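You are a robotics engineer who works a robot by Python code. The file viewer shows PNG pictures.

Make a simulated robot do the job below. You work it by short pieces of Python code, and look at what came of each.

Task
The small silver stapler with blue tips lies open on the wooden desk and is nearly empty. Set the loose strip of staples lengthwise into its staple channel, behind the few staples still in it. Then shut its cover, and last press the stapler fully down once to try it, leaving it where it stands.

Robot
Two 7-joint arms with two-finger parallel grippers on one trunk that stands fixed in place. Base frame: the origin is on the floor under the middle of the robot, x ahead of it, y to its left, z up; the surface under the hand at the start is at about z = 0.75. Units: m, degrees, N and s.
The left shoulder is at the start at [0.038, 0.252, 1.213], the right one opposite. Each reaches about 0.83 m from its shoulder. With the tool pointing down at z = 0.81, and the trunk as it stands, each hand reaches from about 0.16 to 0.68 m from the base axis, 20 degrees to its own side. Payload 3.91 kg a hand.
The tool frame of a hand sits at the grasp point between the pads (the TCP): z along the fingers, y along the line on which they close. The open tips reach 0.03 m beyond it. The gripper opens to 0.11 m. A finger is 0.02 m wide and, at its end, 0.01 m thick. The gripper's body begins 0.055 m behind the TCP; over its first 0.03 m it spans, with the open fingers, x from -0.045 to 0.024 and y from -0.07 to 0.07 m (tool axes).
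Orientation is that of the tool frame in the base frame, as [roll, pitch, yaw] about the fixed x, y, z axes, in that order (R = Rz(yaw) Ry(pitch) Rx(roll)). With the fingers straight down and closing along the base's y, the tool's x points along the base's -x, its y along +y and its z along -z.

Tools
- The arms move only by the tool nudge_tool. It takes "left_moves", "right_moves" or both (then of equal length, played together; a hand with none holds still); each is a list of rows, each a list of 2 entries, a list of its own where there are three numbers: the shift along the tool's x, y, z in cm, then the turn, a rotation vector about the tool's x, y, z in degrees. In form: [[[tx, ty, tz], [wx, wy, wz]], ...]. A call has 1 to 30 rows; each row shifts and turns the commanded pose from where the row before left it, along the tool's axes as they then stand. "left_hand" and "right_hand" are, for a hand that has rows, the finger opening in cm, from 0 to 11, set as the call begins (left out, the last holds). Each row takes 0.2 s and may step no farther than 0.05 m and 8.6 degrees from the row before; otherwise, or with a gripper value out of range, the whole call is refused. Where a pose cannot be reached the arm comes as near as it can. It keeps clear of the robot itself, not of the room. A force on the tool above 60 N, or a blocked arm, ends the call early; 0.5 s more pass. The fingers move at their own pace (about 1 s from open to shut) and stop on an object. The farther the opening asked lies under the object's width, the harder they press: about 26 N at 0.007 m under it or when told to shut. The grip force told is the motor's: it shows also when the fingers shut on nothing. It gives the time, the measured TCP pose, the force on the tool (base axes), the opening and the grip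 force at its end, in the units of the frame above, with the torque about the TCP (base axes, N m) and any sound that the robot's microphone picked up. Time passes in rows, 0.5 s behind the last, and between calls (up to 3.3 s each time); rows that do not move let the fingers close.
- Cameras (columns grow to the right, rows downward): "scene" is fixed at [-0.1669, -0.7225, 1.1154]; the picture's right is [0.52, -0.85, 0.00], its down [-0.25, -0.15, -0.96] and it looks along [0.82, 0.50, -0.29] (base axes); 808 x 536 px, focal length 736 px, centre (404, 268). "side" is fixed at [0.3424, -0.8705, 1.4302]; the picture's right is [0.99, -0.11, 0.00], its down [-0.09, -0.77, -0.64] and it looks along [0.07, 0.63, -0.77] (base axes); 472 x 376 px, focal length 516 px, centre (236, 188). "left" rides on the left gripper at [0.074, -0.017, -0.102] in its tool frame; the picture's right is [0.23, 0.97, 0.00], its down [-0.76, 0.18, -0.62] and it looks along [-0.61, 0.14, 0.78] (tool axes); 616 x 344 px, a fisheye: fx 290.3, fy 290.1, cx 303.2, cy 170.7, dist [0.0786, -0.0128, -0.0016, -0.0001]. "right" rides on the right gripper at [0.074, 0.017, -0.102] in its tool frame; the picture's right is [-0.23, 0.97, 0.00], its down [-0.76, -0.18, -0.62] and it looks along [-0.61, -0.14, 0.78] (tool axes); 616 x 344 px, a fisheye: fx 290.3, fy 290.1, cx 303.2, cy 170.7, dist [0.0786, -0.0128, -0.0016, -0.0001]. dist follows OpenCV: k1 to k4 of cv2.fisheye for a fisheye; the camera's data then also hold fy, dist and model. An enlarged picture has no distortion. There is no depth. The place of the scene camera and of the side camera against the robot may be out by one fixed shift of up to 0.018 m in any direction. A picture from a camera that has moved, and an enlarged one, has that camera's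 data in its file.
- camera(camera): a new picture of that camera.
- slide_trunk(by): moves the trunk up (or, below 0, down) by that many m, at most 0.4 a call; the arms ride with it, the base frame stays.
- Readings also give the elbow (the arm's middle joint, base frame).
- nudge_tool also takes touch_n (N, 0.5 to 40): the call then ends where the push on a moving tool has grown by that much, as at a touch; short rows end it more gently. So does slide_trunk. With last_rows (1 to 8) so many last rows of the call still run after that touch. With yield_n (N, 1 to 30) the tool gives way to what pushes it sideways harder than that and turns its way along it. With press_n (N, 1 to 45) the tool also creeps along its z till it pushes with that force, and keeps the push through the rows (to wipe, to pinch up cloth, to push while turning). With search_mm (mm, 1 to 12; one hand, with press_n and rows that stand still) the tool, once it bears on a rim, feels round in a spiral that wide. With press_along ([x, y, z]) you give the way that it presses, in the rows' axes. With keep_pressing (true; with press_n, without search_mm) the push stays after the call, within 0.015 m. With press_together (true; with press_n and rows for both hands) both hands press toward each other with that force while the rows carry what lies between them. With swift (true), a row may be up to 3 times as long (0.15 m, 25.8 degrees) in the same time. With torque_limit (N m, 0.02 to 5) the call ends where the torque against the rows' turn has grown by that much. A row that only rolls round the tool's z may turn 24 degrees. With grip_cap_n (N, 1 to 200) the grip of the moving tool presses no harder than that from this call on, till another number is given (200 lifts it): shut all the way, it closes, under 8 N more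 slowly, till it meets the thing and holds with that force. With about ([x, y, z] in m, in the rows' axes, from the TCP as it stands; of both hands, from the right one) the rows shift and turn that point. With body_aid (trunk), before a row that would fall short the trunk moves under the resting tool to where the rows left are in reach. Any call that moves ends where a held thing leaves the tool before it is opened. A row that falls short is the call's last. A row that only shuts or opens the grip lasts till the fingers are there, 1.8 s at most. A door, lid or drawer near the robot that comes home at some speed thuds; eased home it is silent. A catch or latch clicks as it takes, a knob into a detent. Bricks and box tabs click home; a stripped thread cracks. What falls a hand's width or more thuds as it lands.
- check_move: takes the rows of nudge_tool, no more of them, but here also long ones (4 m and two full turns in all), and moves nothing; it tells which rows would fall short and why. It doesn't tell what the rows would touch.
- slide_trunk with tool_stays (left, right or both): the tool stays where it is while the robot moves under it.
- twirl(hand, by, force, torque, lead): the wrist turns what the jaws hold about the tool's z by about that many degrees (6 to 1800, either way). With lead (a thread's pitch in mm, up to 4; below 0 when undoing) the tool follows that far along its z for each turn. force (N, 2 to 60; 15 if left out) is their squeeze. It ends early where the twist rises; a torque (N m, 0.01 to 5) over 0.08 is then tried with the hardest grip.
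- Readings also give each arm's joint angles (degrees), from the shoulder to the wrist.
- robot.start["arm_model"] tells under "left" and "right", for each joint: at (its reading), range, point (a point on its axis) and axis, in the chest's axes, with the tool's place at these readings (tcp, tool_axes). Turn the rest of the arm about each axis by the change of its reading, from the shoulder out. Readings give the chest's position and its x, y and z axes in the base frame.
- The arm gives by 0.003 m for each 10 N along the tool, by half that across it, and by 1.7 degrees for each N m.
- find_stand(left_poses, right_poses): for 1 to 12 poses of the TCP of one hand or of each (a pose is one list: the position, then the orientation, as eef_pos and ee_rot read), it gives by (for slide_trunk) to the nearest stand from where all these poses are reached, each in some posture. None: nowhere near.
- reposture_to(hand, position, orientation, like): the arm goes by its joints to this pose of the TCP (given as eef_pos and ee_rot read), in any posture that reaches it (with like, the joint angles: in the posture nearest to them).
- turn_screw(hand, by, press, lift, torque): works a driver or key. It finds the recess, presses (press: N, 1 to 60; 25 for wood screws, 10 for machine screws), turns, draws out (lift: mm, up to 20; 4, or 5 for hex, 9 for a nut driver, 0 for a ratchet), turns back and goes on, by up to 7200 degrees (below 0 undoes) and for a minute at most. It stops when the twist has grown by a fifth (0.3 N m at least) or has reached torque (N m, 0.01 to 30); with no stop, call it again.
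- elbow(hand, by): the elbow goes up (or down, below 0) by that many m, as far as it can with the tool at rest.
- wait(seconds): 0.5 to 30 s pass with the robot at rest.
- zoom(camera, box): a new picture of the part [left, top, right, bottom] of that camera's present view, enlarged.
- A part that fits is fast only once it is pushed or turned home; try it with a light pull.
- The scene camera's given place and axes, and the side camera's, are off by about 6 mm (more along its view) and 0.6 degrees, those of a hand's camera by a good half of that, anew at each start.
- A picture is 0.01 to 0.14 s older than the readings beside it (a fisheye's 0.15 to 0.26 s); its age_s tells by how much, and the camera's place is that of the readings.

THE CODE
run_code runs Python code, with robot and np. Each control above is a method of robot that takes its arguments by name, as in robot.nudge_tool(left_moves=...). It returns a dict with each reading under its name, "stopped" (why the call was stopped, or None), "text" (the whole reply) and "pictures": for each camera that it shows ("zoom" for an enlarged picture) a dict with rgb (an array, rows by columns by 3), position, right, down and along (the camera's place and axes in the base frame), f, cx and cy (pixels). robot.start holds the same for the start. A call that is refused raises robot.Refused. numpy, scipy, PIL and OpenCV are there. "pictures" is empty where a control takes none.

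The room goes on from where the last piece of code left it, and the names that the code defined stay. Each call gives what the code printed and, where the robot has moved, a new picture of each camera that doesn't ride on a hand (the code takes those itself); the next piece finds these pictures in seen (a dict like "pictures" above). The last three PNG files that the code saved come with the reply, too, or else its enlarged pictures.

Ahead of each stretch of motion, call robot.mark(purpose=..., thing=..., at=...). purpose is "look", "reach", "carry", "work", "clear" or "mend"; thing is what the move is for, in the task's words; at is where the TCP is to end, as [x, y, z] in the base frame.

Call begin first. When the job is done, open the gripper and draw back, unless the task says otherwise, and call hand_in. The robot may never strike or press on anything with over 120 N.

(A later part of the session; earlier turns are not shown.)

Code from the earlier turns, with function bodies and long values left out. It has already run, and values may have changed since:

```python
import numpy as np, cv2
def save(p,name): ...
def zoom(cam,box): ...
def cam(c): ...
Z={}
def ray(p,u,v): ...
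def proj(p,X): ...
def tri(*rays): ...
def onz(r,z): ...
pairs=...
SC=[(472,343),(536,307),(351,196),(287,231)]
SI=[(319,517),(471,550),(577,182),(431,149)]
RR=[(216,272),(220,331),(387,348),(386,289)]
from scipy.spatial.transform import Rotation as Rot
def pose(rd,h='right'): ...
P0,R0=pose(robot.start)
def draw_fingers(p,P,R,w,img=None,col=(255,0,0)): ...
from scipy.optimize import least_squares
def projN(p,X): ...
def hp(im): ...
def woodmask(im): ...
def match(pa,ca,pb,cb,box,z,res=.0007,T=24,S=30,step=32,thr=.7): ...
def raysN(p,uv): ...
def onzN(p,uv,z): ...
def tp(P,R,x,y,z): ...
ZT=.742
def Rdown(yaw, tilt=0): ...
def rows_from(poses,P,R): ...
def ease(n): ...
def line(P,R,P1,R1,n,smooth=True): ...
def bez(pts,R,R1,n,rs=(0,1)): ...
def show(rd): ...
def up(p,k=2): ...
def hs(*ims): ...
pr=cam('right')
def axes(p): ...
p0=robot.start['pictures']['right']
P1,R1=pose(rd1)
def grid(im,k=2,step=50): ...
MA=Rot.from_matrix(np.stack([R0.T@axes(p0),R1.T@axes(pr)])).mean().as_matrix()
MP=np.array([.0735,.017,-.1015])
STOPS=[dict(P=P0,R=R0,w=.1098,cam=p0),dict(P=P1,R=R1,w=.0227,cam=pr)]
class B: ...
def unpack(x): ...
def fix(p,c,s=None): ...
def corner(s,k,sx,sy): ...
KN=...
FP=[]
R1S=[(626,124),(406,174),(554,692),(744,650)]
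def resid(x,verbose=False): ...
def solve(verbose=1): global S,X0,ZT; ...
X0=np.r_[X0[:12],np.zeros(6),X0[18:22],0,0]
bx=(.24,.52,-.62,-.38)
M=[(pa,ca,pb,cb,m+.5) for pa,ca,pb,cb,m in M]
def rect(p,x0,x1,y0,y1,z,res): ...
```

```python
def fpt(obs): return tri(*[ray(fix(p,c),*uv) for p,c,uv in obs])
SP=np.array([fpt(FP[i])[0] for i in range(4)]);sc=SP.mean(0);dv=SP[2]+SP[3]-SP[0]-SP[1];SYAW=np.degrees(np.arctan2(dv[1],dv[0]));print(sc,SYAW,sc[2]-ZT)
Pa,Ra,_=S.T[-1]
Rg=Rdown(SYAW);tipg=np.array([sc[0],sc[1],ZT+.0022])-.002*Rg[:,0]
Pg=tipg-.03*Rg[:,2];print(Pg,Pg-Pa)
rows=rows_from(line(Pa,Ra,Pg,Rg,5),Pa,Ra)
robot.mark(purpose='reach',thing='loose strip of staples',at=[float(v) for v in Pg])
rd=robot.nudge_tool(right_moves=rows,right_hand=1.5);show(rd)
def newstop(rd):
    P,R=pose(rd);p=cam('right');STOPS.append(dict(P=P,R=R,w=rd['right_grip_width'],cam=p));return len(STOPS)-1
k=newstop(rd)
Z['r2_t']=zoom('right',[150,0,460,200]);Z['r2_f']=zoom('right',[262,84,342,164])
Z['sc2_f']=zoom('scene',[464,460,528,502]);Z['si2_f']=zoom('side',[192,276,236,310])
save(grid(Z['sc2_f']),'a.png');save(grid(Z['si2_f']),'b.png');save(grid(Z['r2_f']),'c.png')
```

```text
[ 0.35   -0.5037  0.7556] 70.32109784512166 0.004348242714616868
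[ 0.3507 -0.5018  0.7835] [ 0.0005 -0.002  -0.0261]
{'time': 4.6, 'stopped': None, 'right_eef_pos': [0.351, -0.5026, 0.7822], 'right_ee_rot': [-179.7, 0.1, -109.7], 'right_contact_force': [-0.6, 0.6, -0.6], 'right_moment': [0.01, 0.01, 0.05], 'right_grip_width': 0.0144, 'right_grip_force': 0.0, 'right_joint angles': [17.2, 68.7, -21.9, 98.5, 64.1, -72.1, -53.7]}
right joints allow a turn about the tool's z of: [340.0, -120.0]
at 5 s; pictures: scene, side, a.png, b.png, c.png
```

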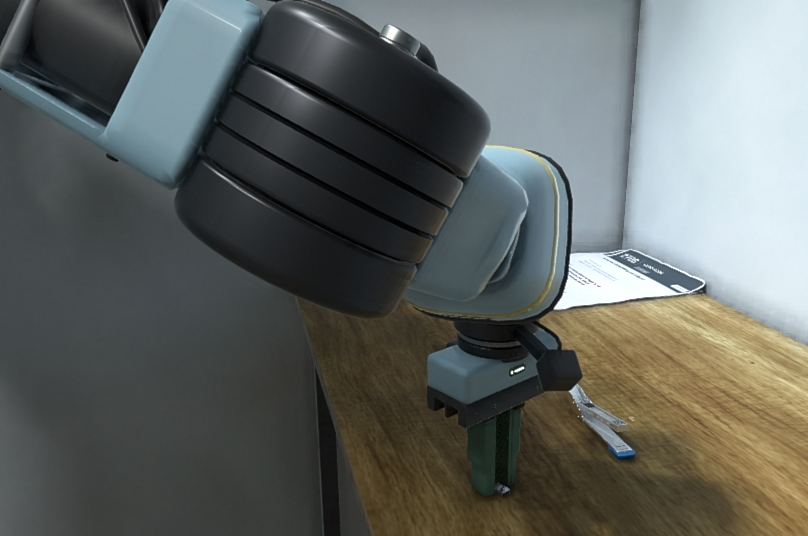

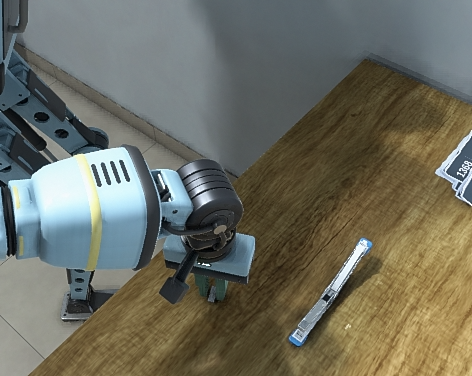

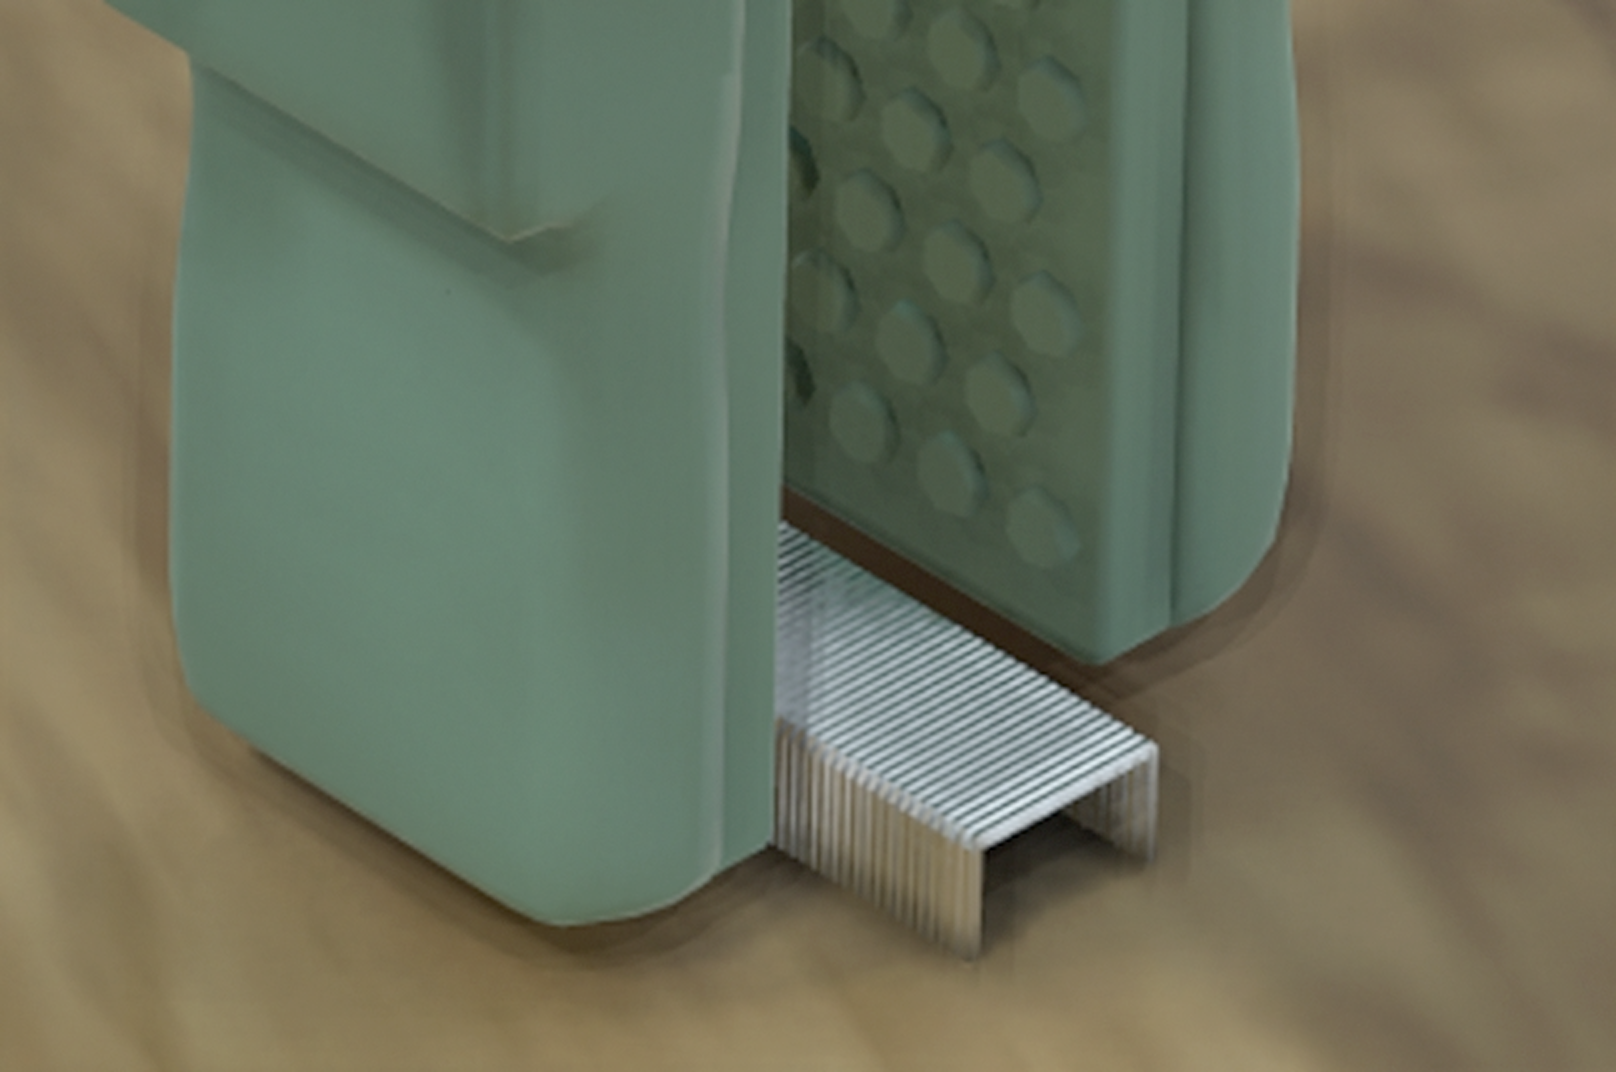

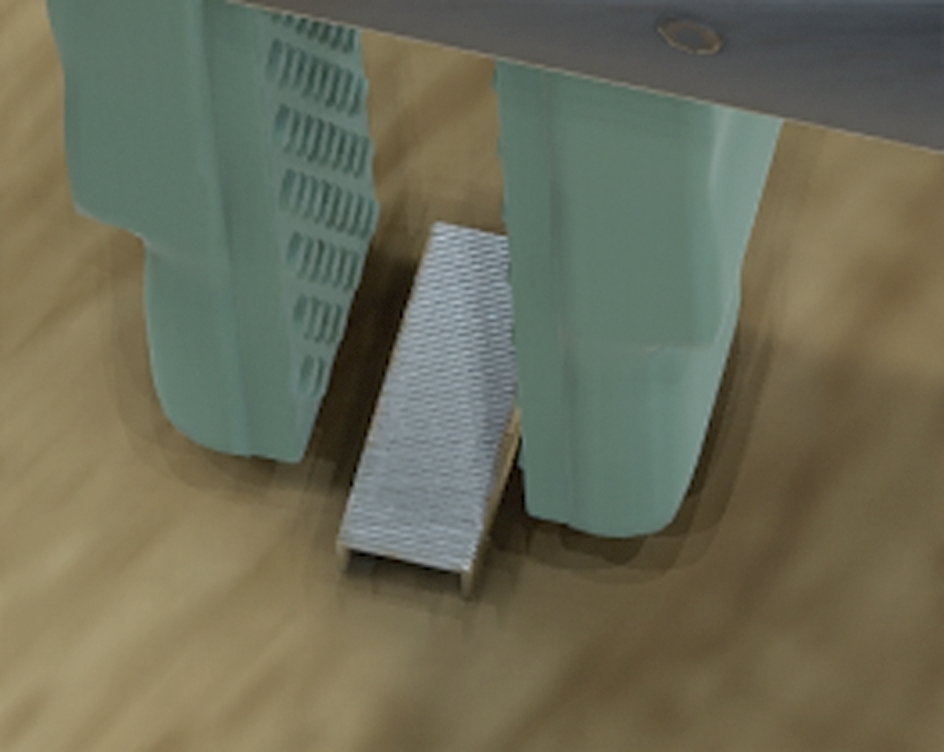

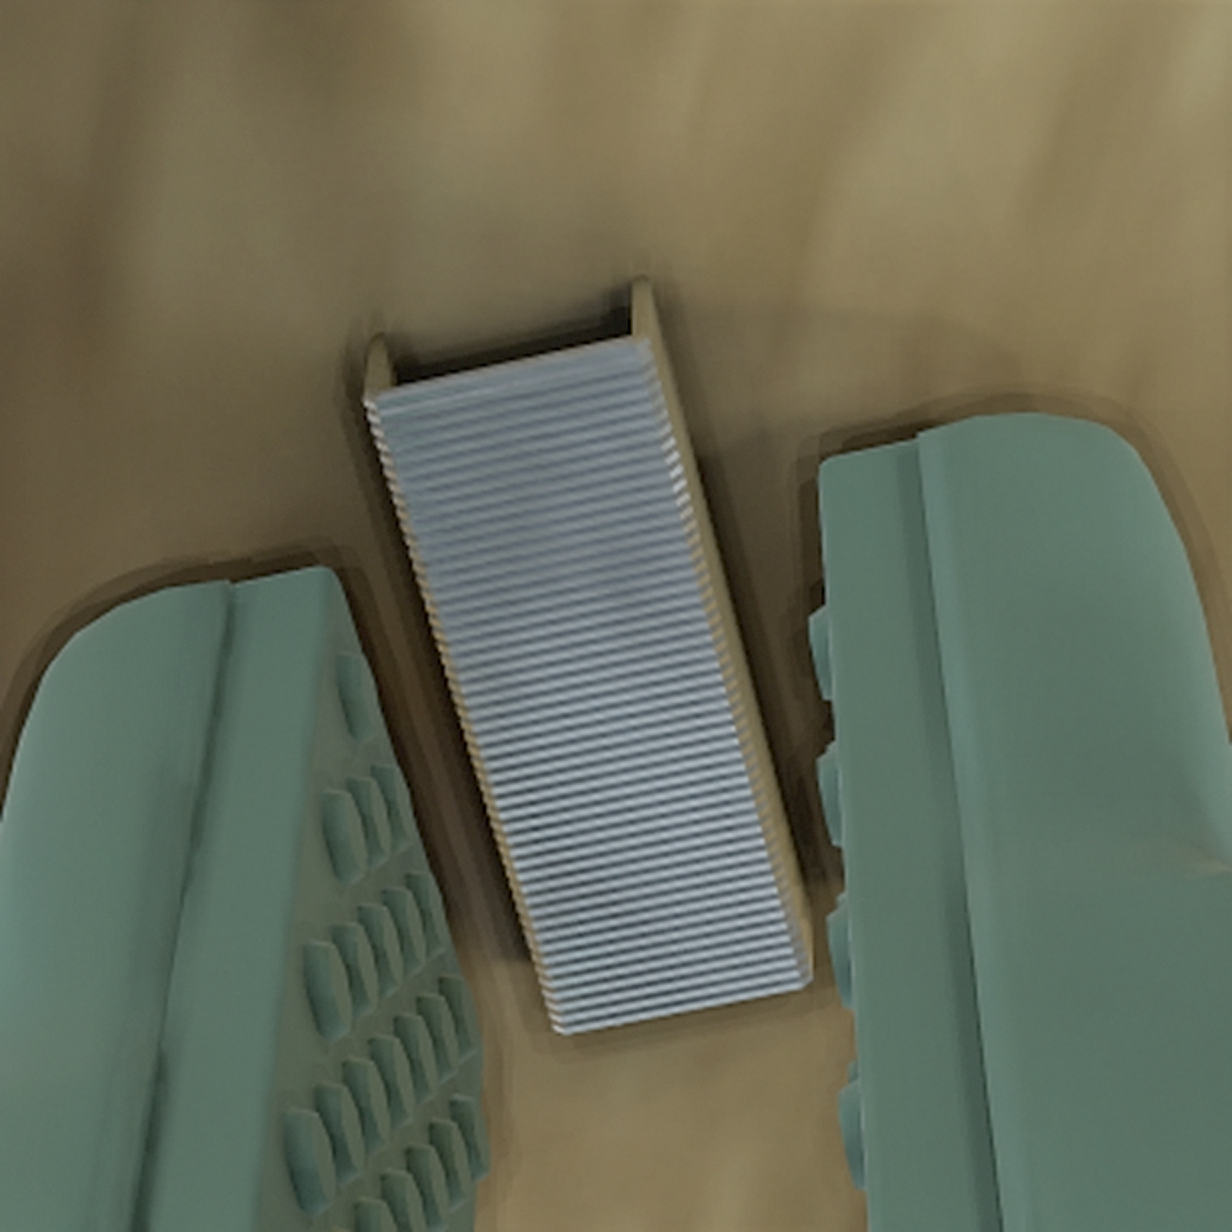

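```python
KN+=[(Z['sc2_f'],'scene',(771/2,846/2),2,1,1,.0002),(Z['sc2_f'],'scene',(1102/2,668/2),2,1,-1,.0002),
(Z['si2_f'],'side',(302/2,464/2),2,1,1,.0002),(Z['si2_f'],'side',(381/2,210/2),2,-1,1,.0003),(Z['si2_f'],'side',(527/2,517/2),2,1,-1,.0002),
(Z['r2_f'],2,(333/2,564/2),2,1,-1,.00015),(Z['r2_f'],2,(819/2,460/2),2,1,1,.00015)]
for i,v in enumerate([(650,334),(364,399),(557,1037),(808,986)]): FP[i].append((Z['r2_f'],2,(v[0]/2,v[1]/2)))
solve(0)
M+=[match(Z['r2_t'],2,Z['si_t'],'side',(.24,.50,-.62,-.40),ZT,res=.0005,S=12,step=28)]
solve(2)
for sx in(1,-1):
    for sy in (1,-1): print(sx,sy,1000*(corner(S,2,sx,sy)[2]-ZT))
P,R,_=S.T[2]
for i in range(4): print(1000*R.T@(fpt(FP[i])[0]-P))
```

```text
zt 0.7501 hx 0.00973 dy 0.00067 mount [-1.1177  0.0866  6.5283] [ 0.3088 -0.1526  0.073 ]
stop [ 0.3182 -0.4021  0.994 ] [179.95   0.01 179.96] 0.1099 d [-0.26 -0.76 -1.1 ] [ 0.05  0.09 -0.04]
stop [ 0.3505 -0.5005  0.8085] [ 179.66   -0.1  -109.74] 0.0227 d [ 0.82 -0.16 -0.16] [-0.02 -0.06 -0.04]
stop [ 0.3505 -0.5015  0.7837] [-179.72    0.12 -109.71] 0.0146 d [-0.49  1.08  1.52] [ 0.02  0.01 -0.01]
zt 0.7504 hx 0.00972 dy 0.00066 mount [-1.1962  0.1064  6.4976] [ 0.3285 -0.1584  0.0728]
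stop [ 0.3183 -0.4022  0.9937] [179.95   0.02 179.98] 0.1099 d [-0.16 -0.95 -1.43] [ 0.05  0.08 -0.02]
stop [ 0.3506 -0.5003  0.8085] [ 179.65   -0.09 -109.72] 0.0227 d [ 0.85 -0.05 -0.16] [-0.01 -0.05 -0.02]
stop [ 0.3503 -0.5015  0.7844] [-179.73    0.11 -109.74] 0.0145 d [-0.66  1.05  2.24] [ 0.02  0.02 -0.04]
side scene 123 rms mm 0.056
side 0 137 rms mm 0.091
0 scene 128 rms mm 0.081
1 side 84 rms mm 0.034
1 scene 74 rms mm 0.036
2 side 59 rms mm 0.045
kn [0.37, 0.27, 0.38, 0.16, 0.22, 0.18, 0.19, 0.17, 0.06, 0.38, 0.28, 0.24, 0.53, 0.25, 0.18, 0.17, 0.33, 0.34, 0.29, 0.34, 0.38, 0.16, 0.13]
fp [ 0.3419 -0.5145  0.7548] [0.08, 0.25, 0.17, 0.11, 0.08]
fp [ 0.3504 -0.5175  0.7548] [0.13, 0.25, 0.31, 0.06, 0.08]
fp [ 0.3587 -0.4942  0.7548] [0.07, 0.11, 0.3, 0.09, 0.14]
fp [ 0.3503 -0.4912  0.7546] [0.05, 0.09, 0.42, 0.23, 0.12]
fp [ 0.4597 -0.5762  0.7793] [0.21, 0.17, 0.2]
fp [ 0.4673 -0.584   0.7795] [0.13, 0.2, 0.08]
fp [ 0.4588 -0.577   0.7733] [0.16, 0.16]
fp [ 0.4667 -0.5847  0.7733] [0.2, 0.2]
fp [ 0.5092 -0.5404  0.7676] [0.14, 0.14]
fp [ 0.517  -0.5324  0.7654] [0.16, 0.16]
fp [ 0.4761 -0.5742  0.7764] [0.18, 0.18]
fp [ 0.4696 -0.5679  0.7767] [0.21, 0.21]
1 1 3.99949067351979
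1 -1 4.074735932869888
-1 1 4.036991812615631
-1 -1 4.112237071965841
[15.1046  3.7617 29.5808]
[15.0559 -5.3476 29.6189]
[-9.635  -5.2165 29.6864]
[-9.6845  3.6686 29.8752]
at 5 s; pictures: none, as the robot has not moved
```

```python
rd=robot.nudge_tool(right_moves=[[[0,-0.03,0.09],[0,0,0]],[[0,-0.03,0.09],[0,0,0]]]);show(rd)
k=newstop(rd)
def track(k,ref='si_t',box=None,zb=[150,0,460,200]):
    # locate the hand at stop k from desk grain alone (cameras and mount fixed)
    global X0,S
    X0=np.r_[X0,np.zeros(24+7*len(STOPS)-len(X0))];S=unpack(X0)
    p=zoom('right',zb);P=STOPS[k]['P'];box=box or (P[0]-.12,P[0]+.13,P[1]-.12,P[1]+.11)
    for it in range(2):
        ms=[match(p,k,Z[r],c,box,ZT,res=.0005,S=12 if it==0 else 4,step=24) for r,c in (('si_t','side'),('sc_t','scene'))]
        ms=[m for m in ms if len(m[4])]
        def f(d):
            x=X0.copy();x[24+7*k:30+7*k]=d;s=unpack(x)
            return np.concatenate([((onzN(fix(pa,ca,s),m[:,:2],ZT)-onzN(fix(pb,cb,s),m[:,2:],ZT))[:,:2]).ravel()/.0001 for pa,ca,pb,cb,m in ms]+[d[:3]/.002,d[3:]/np.radians(.15)])
        r=least_squares(f,X0[24+7*k:30+7*k],x_scale=.001,loss='soft_l1')
        X0[24+7*k:30+7*k]=r.x;S=unpack(X0)
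    P,R,_=S.T[k]
    print('track',[len(m[4]) for m in ms],'med mm',round(.1*np.median(abs(r.fun)),3),'P',(P*1000).round(2),Rot.from_matrix(R).as_euler('xyz',degrees=True).round(2),'d',(r.x[:3]*1000).round(2),np.degrees(r.x[3:]).round(2))
    return ms
ms3=track(k)
P,R,_=S.T[k]
for i in range(4): print(1000*R.T@(fpt(FP[i])[0]-P))
Z['sc3_f']=zoom('scene',[464,460,528,502]);save(draw_fingers(fix(Z['sc3_f'],'scene'),P,R,.0158),'a.png')
```

```text
{'time': 5.3, 'stopped': None, 'right_eef_pos': [0.3511, -0.5027, 0.7825], 'right_ee_rot': [-179.7, 0.0, -109.7], 'right_contact_force': [0.3, 0.1, -0.2], 'right_moment': [-0.03, -0.02, 0.01], 'right_grip_width': 0.0144, 'right_grip_force': 0.0, 'right_joint angles': [17.3, 68.5, -22.0, 98.0, 64.0, -72.0, -54.0]}
right joints allow a turn about the tool's z of: [340.0, -120.0]
track [78, 57] med mm 0.018 P [ 350.82 -502.56  782.16] [-179.67   -0.04 -109.71] d [-0.28  0.14 -0.34] [-0.05 -0.02 -0.01]
[14.2343  4.574  27.3311]
[14.1899 -4.5353 27.3786]
[-10.5011  -4.4162  27.3826]
[-10.5554   4.469   27.5621]
at 5 s; pictures: scene, side, a.png
```

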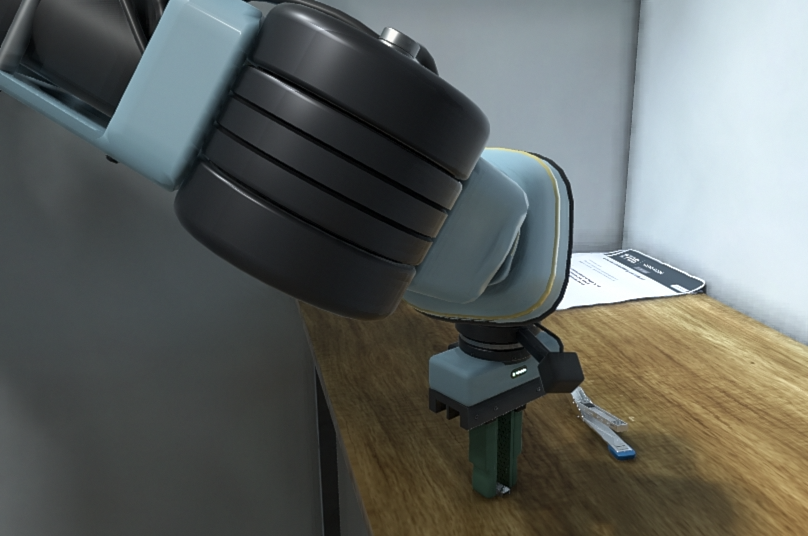

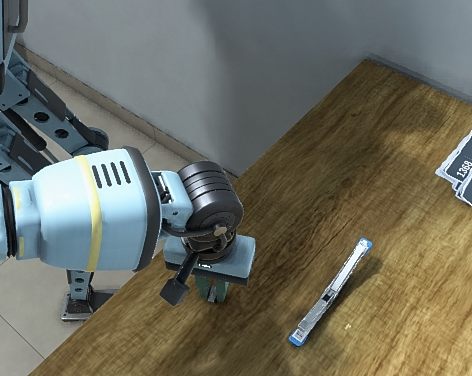

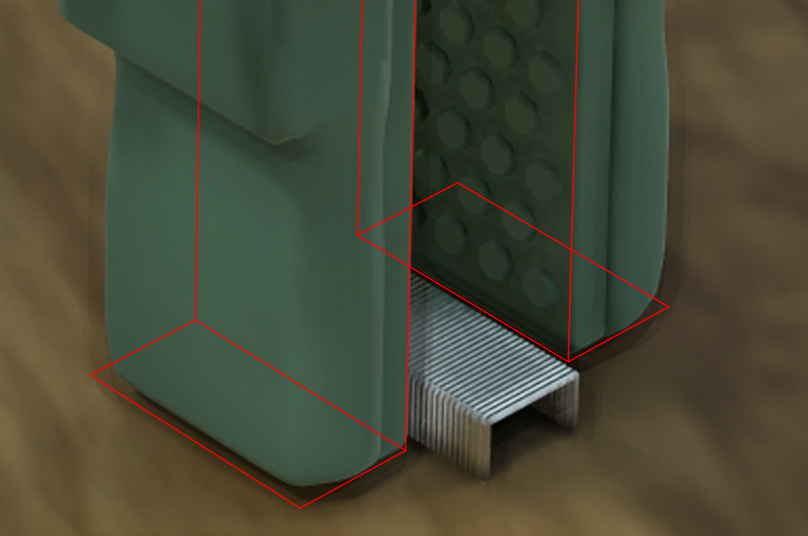

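```python
robot.mark(purpose='reach',thing='loose strip of staples',at=[float(v) for v in S.T[3][0]])
rd=robot.nudge_tool(right_moves=[[[0,0,0],[0,0,0]]],right_hand=0,grip_cap_n=8);show(rd)
k=newstop(rd);ms4=track(k)
Z['r4_f']=zoom('right',[262,84,342,164]);Z['sc4_f']=zoom('scene',[464,460,528,502]);Z['si4_f']=zoom('side',[192,276,236,310])
save(grid(Z['sc4_f']),'a.png');save(grid(Z['si4_f']),'b.png');save(grid(Z['r4_f']),'c.png')
```

```text
{'time': 6.5, 'stopped': None, 'right_eef_pos': [0.3511, -0.5026, 0.7825], 'right_ee_rot': [-179.7, 0.0, -109.7], 'right_contact_force': [1.2, 0.3, 0.4], 'right_moment': [0.0, -0.01, -0.02], 'right_grip_width': 0.0089, 'right_grip_force': 8.0, 'right_joint angles': [17.3, 68.5, -22.0, 98.1, 64.0, -72.0, -54.0]}
right joints allow a turn about the tool's z of: [340.0, -120.0]
track [83, 62] med mm 0.019 P [ 350.89 -502.69  781.72] [-179.68   -0.01 -109.72] d [-0.21 -0.09 -0.78] [-0.01 -0.02 -0.02]
at 7 s; pictures: scene, side, a.png, b.png, c.png
```

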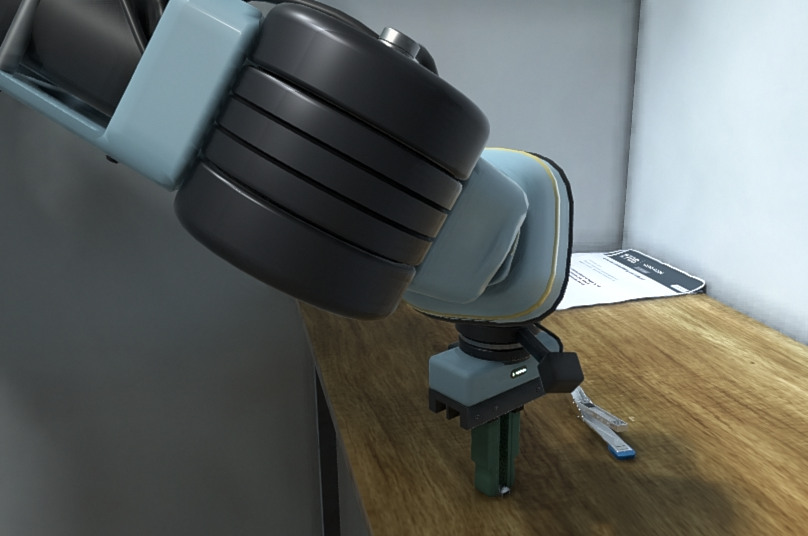

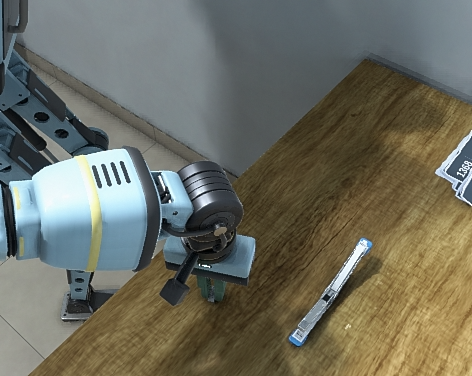

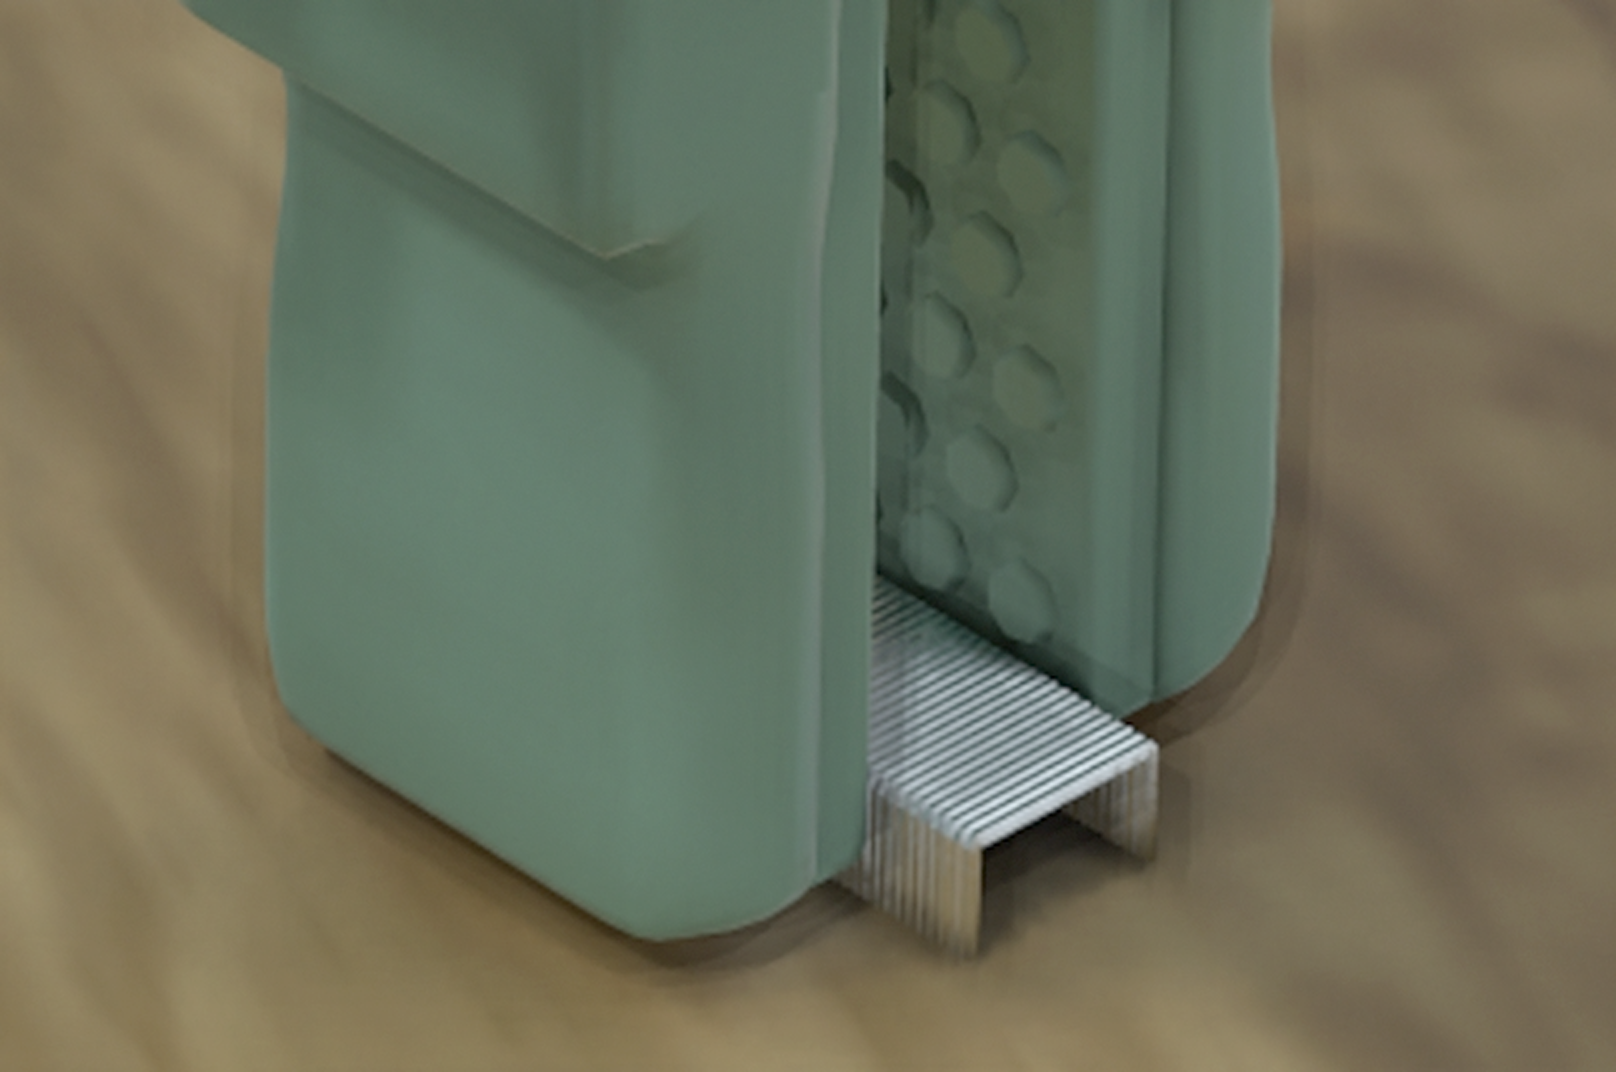

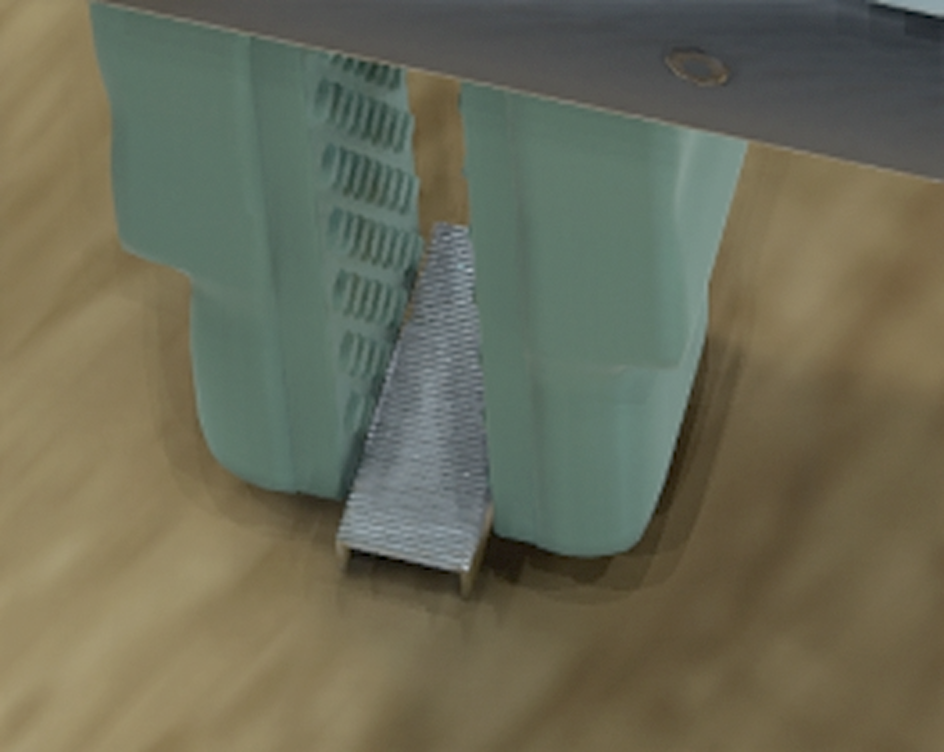

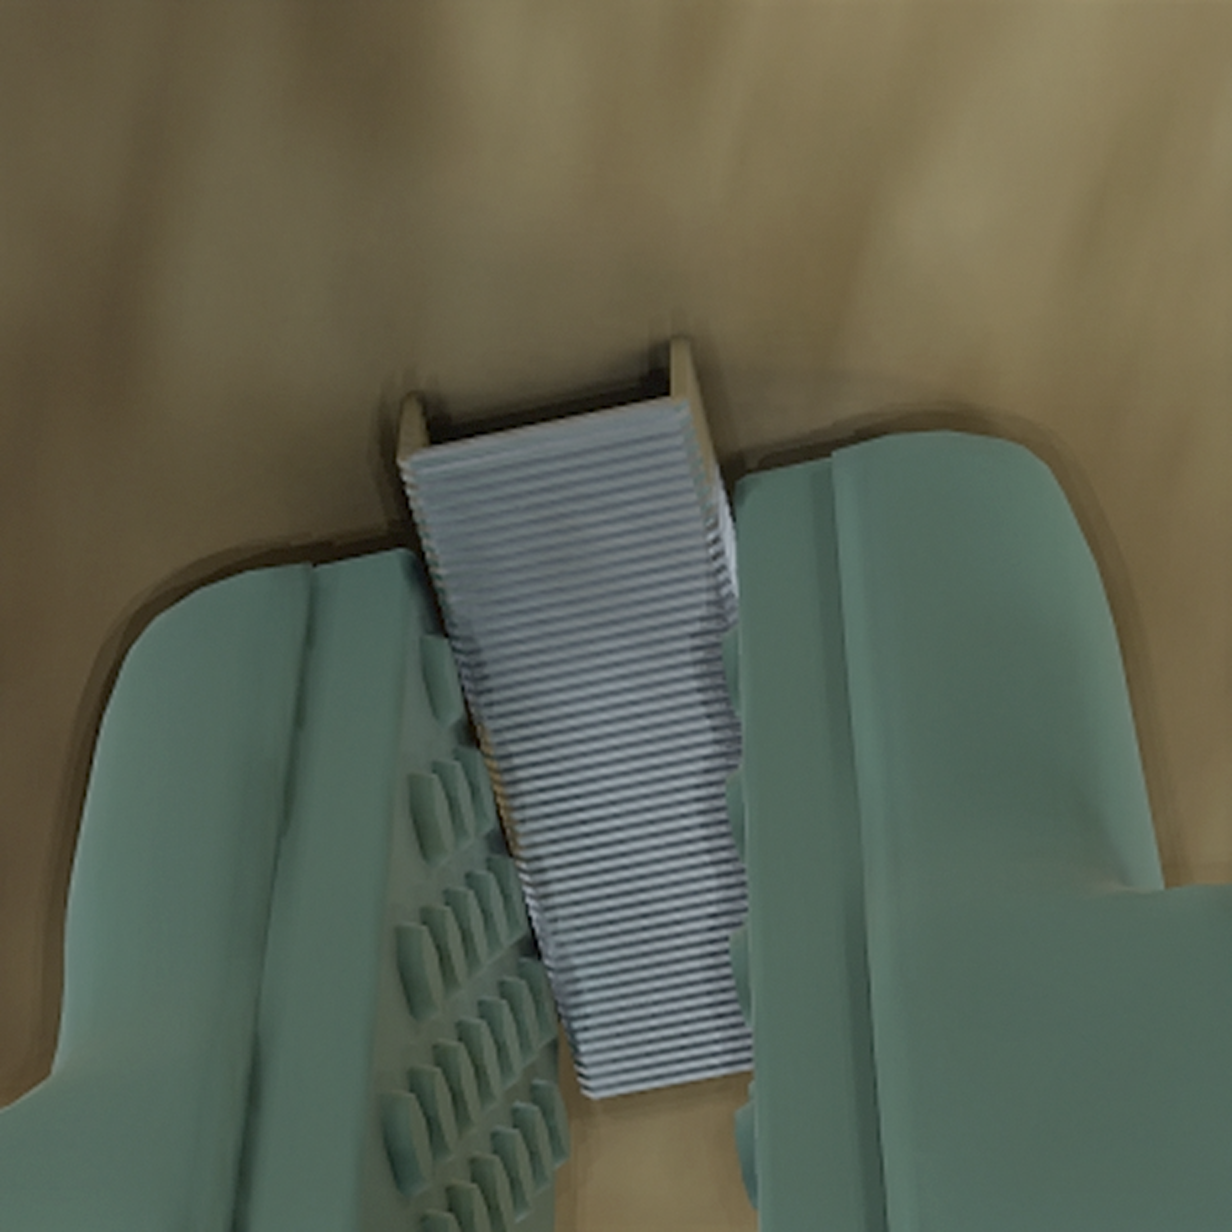

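```python
P,R,_=S.T[4]
STRIP_T=np.array([R.T@(fpt(FP[i])[0]-P) for i in range(4)]);print(STRIP_T*1000, 1000*(P[2]-.03-ZT))
A_=fpt(FP[4])[0];B_=fpt(FP[5])[0];print(np.linalg.norm(A_-B_))
def chframe(O,yaw,pit):
    # columns: u along the channel to the rear, v to the left of that, n up
    a=np.radians(yaw);t=np.radians(pit);h=np.array([np.cos(a),np.sin(a),0])
    u=h*np.cos(t)-np.array([0,0,np.sin(t)]);n=h*np.sin(t)+np.array([0,0,np.cos(t)])
    return np.column_stack([u,np.cross(n,u),n])
def poly(img,p,pts,col,k=2,closed=False):
    uv=(projN(p,np.array(pts))*k-.5)
    cv2.polylines(img,[np.round(uv*16).astype(np.int32)],closed,col,1,cv2.LINE_AA,4)
def draw_ch(p,c,CH,k=2,img=None):
    O,yaw,pit,W=CH;F=chframe(O,yaw,pit);q=fix(p,c);img=grid(p,k) if img is None else img
    poly(img,q,[O+F@np.array(x) for x in ([.085,W/2,0],[0,W/2,0],[0,-W/2,0],[.085,-W/2,0])],(255,0,0),k)
    return img
CH=((A_+B_)/2,45.5,11.2,.011)
save(draw_ch(Z['sc_ch'],'scene',CH),'a.png');save(draw_ch(Z['r1_st'],1,CH,3)[450:1750,450:1700],'b.png');save(draw_ch(Z['si_ch'],'side',CH,3),'c.png')
```

```text
[[ 14.152    4.6776  26.8901]
 [ 14.1061  -4.4317  26.9362]
 [-10.5849  -4.3085  26.9536]
 [-10.6376   4.5767  27.1345]] 1.3427750457143395
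0.010930112470025425
at 7 s; pictures: a.png, b.png, c.png
```

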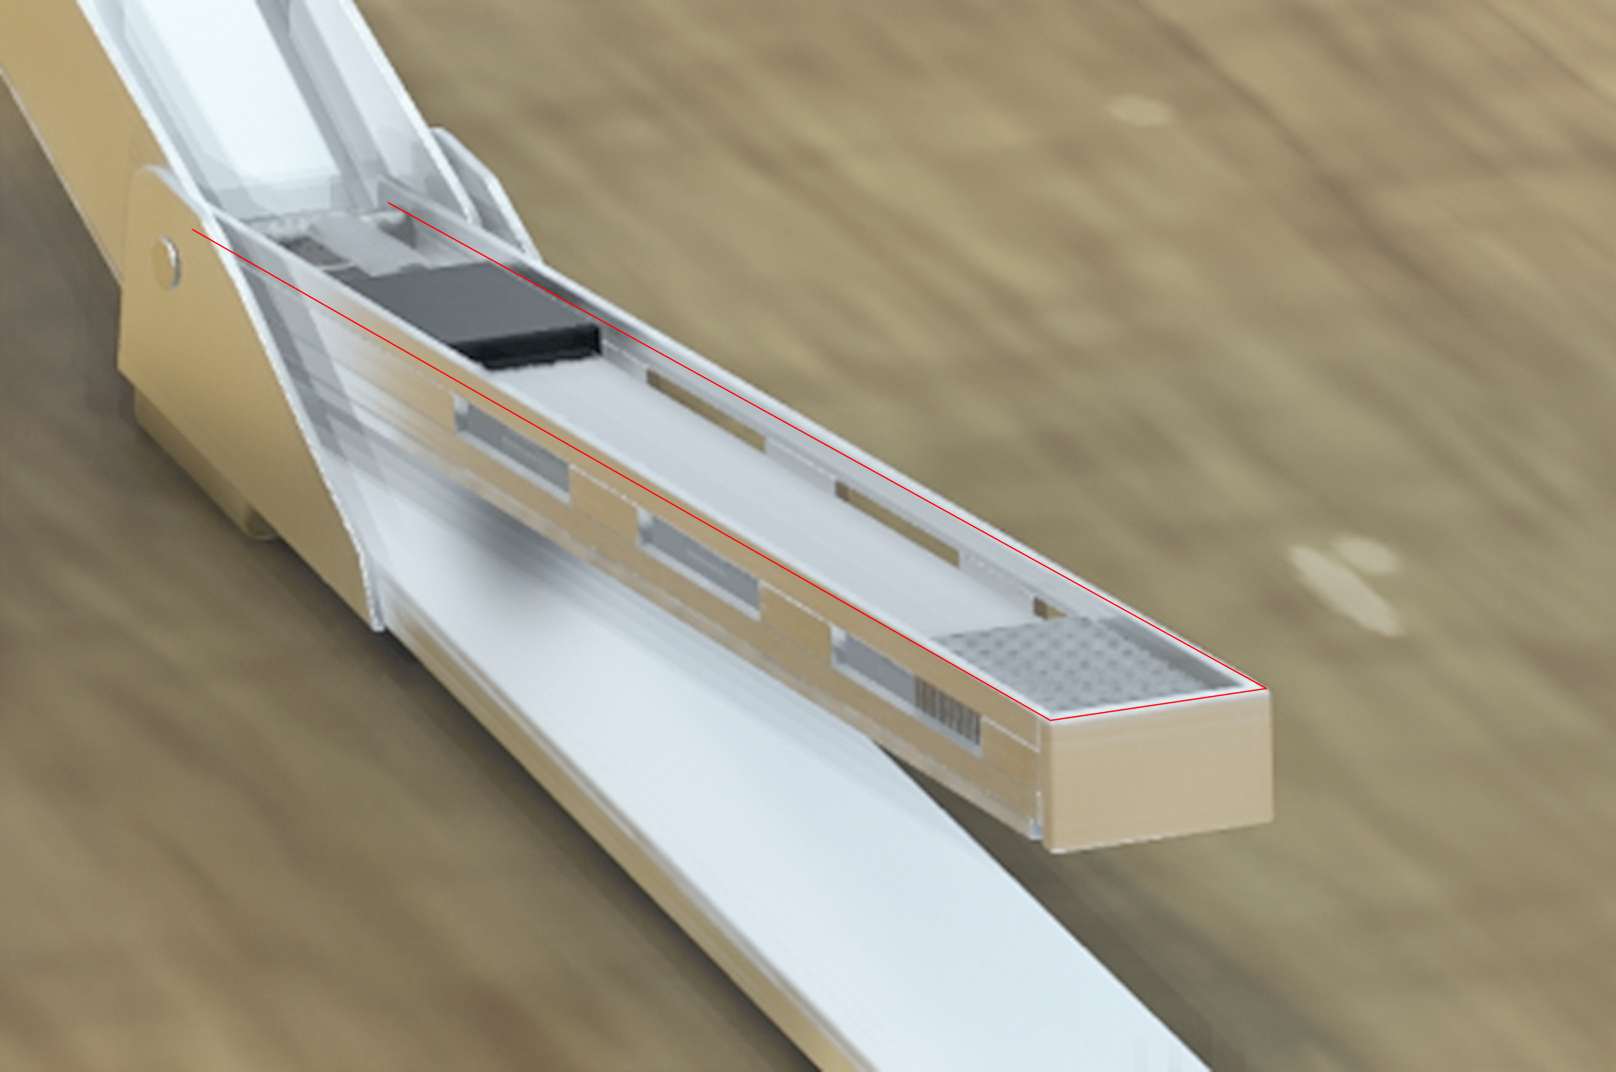

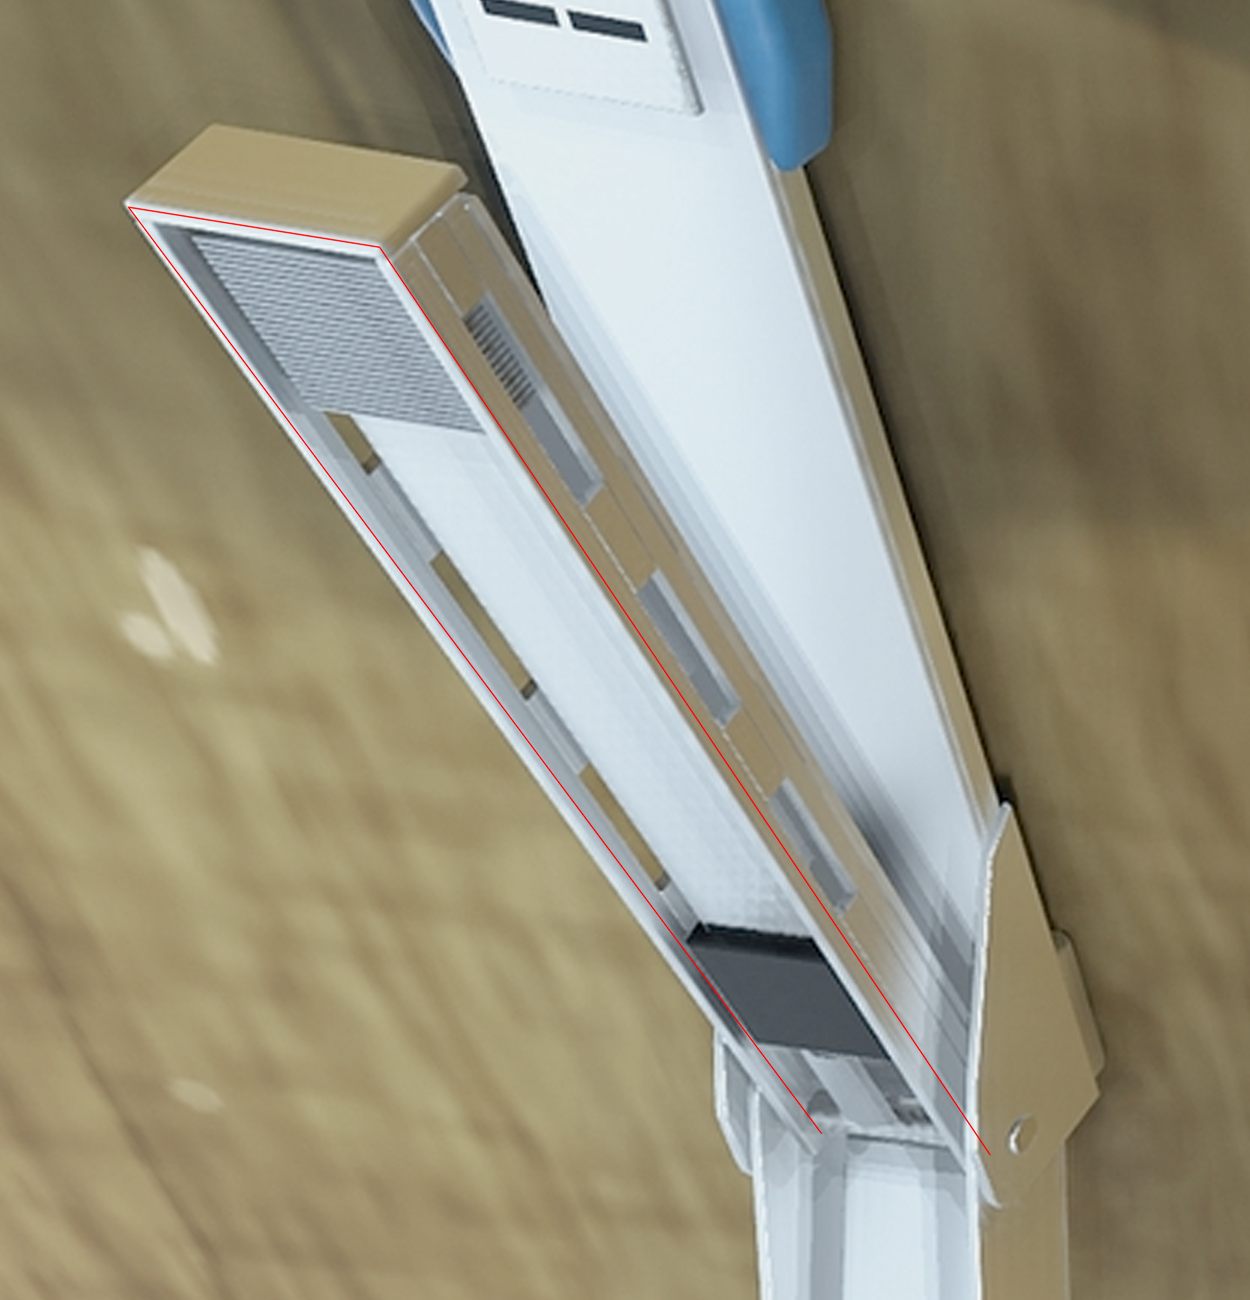

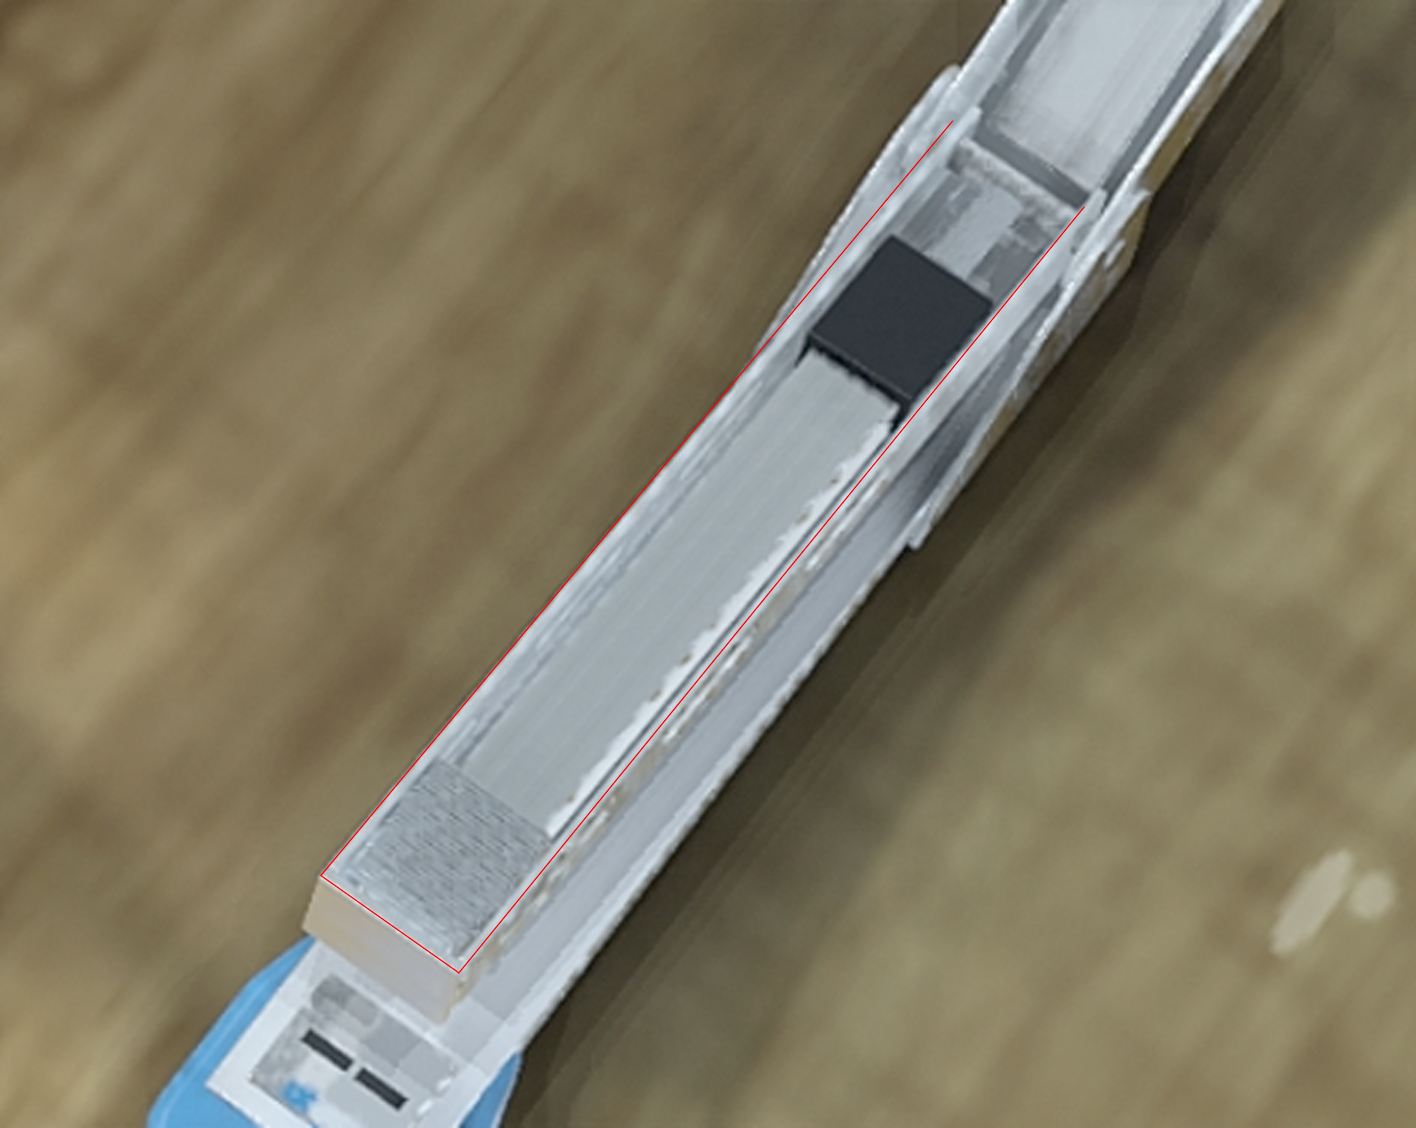

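```python
EDG=[(Z['sc_ch'],'scene',(1270/2,688/2),-1),(Z['sc_ch'],'scene',(543/2,262/2),-1),(Z['sc_ch'],'scene',(385/2,174/2),-1),
(Z['sc_ch'],'scene',(1048/2,719/2),1),(Z['sc_ch'],'scene',(217/2,221/2),1),
(Z['r1_st'],1,(574/3,655/3),-1),(Z['r1_st'],1,(1168/3,1475/3),-1),(Z['r1_st'],1,(833/3,700/3),1),(Z['r1_st'],1,(1416/3,1612/3),1),
(Z['si_ch'],'side',(320/3,875/3),1),(Z['si_ch'],'side',(970/3,106/3),1),(Z['si_ch'],'side',(462/3,975/3),-1),(Z['si_ch'],'side',(1104/3,192/3),-1)]
def fit_ch(EDG,CH):
    O0=CH[0];F0=chframe(*CH[:3])
    def mk(x): return (O0+F0[:,1]*x[0]+F0[:,2]*x[1],CH[1]+x[2]*1000,CH[2]+x[3]*1000,CH[3]+x[4])
    def f(x):
        O,y,p_,W=mk(x);F=chframe(O,y,p_);r=[]
        for p,c,uv,sg in EDG:
            o,d=ray(fix(p,c),*uv);n=np.cross(d,F[:,0]);n/=np.linalg.norm(n)
            r.append(1000*n@(O+F[:,1]*sg*W/2-o))
        return r
    r=least_squares(f,np.zeros(5),x_scale=.001);print(np.round(r.fun,2));return mk(r.x)
CH=fit_ch(EDG,CH);print(CH)
F=chframe(*CH[:3])
for i,nm in zip(range(4,12),pairs): print(nm,1000*F.T@(fpt(FP[i])[0]-CH[0]))
pin=fpt([(Z['sc_ch'],'scene',(164/2,264/2)),(Z['r1_st'],1,(1471/3,1586/3)),(Z['r_ch'],0,(997/2,703/2))]);print('pin',pin,1000*F.T@(pin[0]-CH[0]))
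print('pusher front',1000*F.T@(fpt([(Z['sc_ch'],'scene',(598/2,326/2)),(Z['r1_st'],1,(1137/3,1393/3))])[0]-CH[0]))
tipc=fpt([(Z['sc_tip'],'scene',(319,159)),(Z['si_tip'],'side',(1012-808,99)),(Z['r_tip'],0,(1587-1280,321))]);print('cover frame corner',tipc,1000*F.T@(tipc[0]-CH[0]))
```

```text
[-0.02 -0.1   0.08 -0.01  0.15 -0.    0.1   0.04 -0.24  0.06 -0.01 -0.07  0.03]
(array([ 0.4635, -0.5801,  0.7794]), np.float64(45.17027833099083), np.float64(10.446153689164577), np.float64(0.011171591113966721))
front top L [ 0.1296  5.5436 -0.0553]
front top R [-0.1302 -5.3825  0.0846]
front bot L [-0.0214  5.587  -6.2392]
front bot R [ 0.1651 -5.4423 -6.1642]
push fR [61.5167 -4.3241 -0.602 ]
push bR [72.8717 -4.2951 -0.767 ]
stap bR [13.3569 -4.688  -0.5993]
stap bL [13.2414  4.3724 -0.2998]
pin (array([ 0.5151, -0.5164,  0.7622]), [np.float64(0.13), np.float64(0.22), np.float64(0.09)]) [83.2527  8.3885 -2.0765]
pusher front [61.2135 -4.2168 -0.5584]
cover frame corner (array([ 0.5727, -0.4632,  0.7957]), [np.float64(0.29), np.float64(0.3), np.float64(0.46)]) [154.3035   5.0819  44.9977]
at 7 s; pictures: none, as the robot has not moved
```

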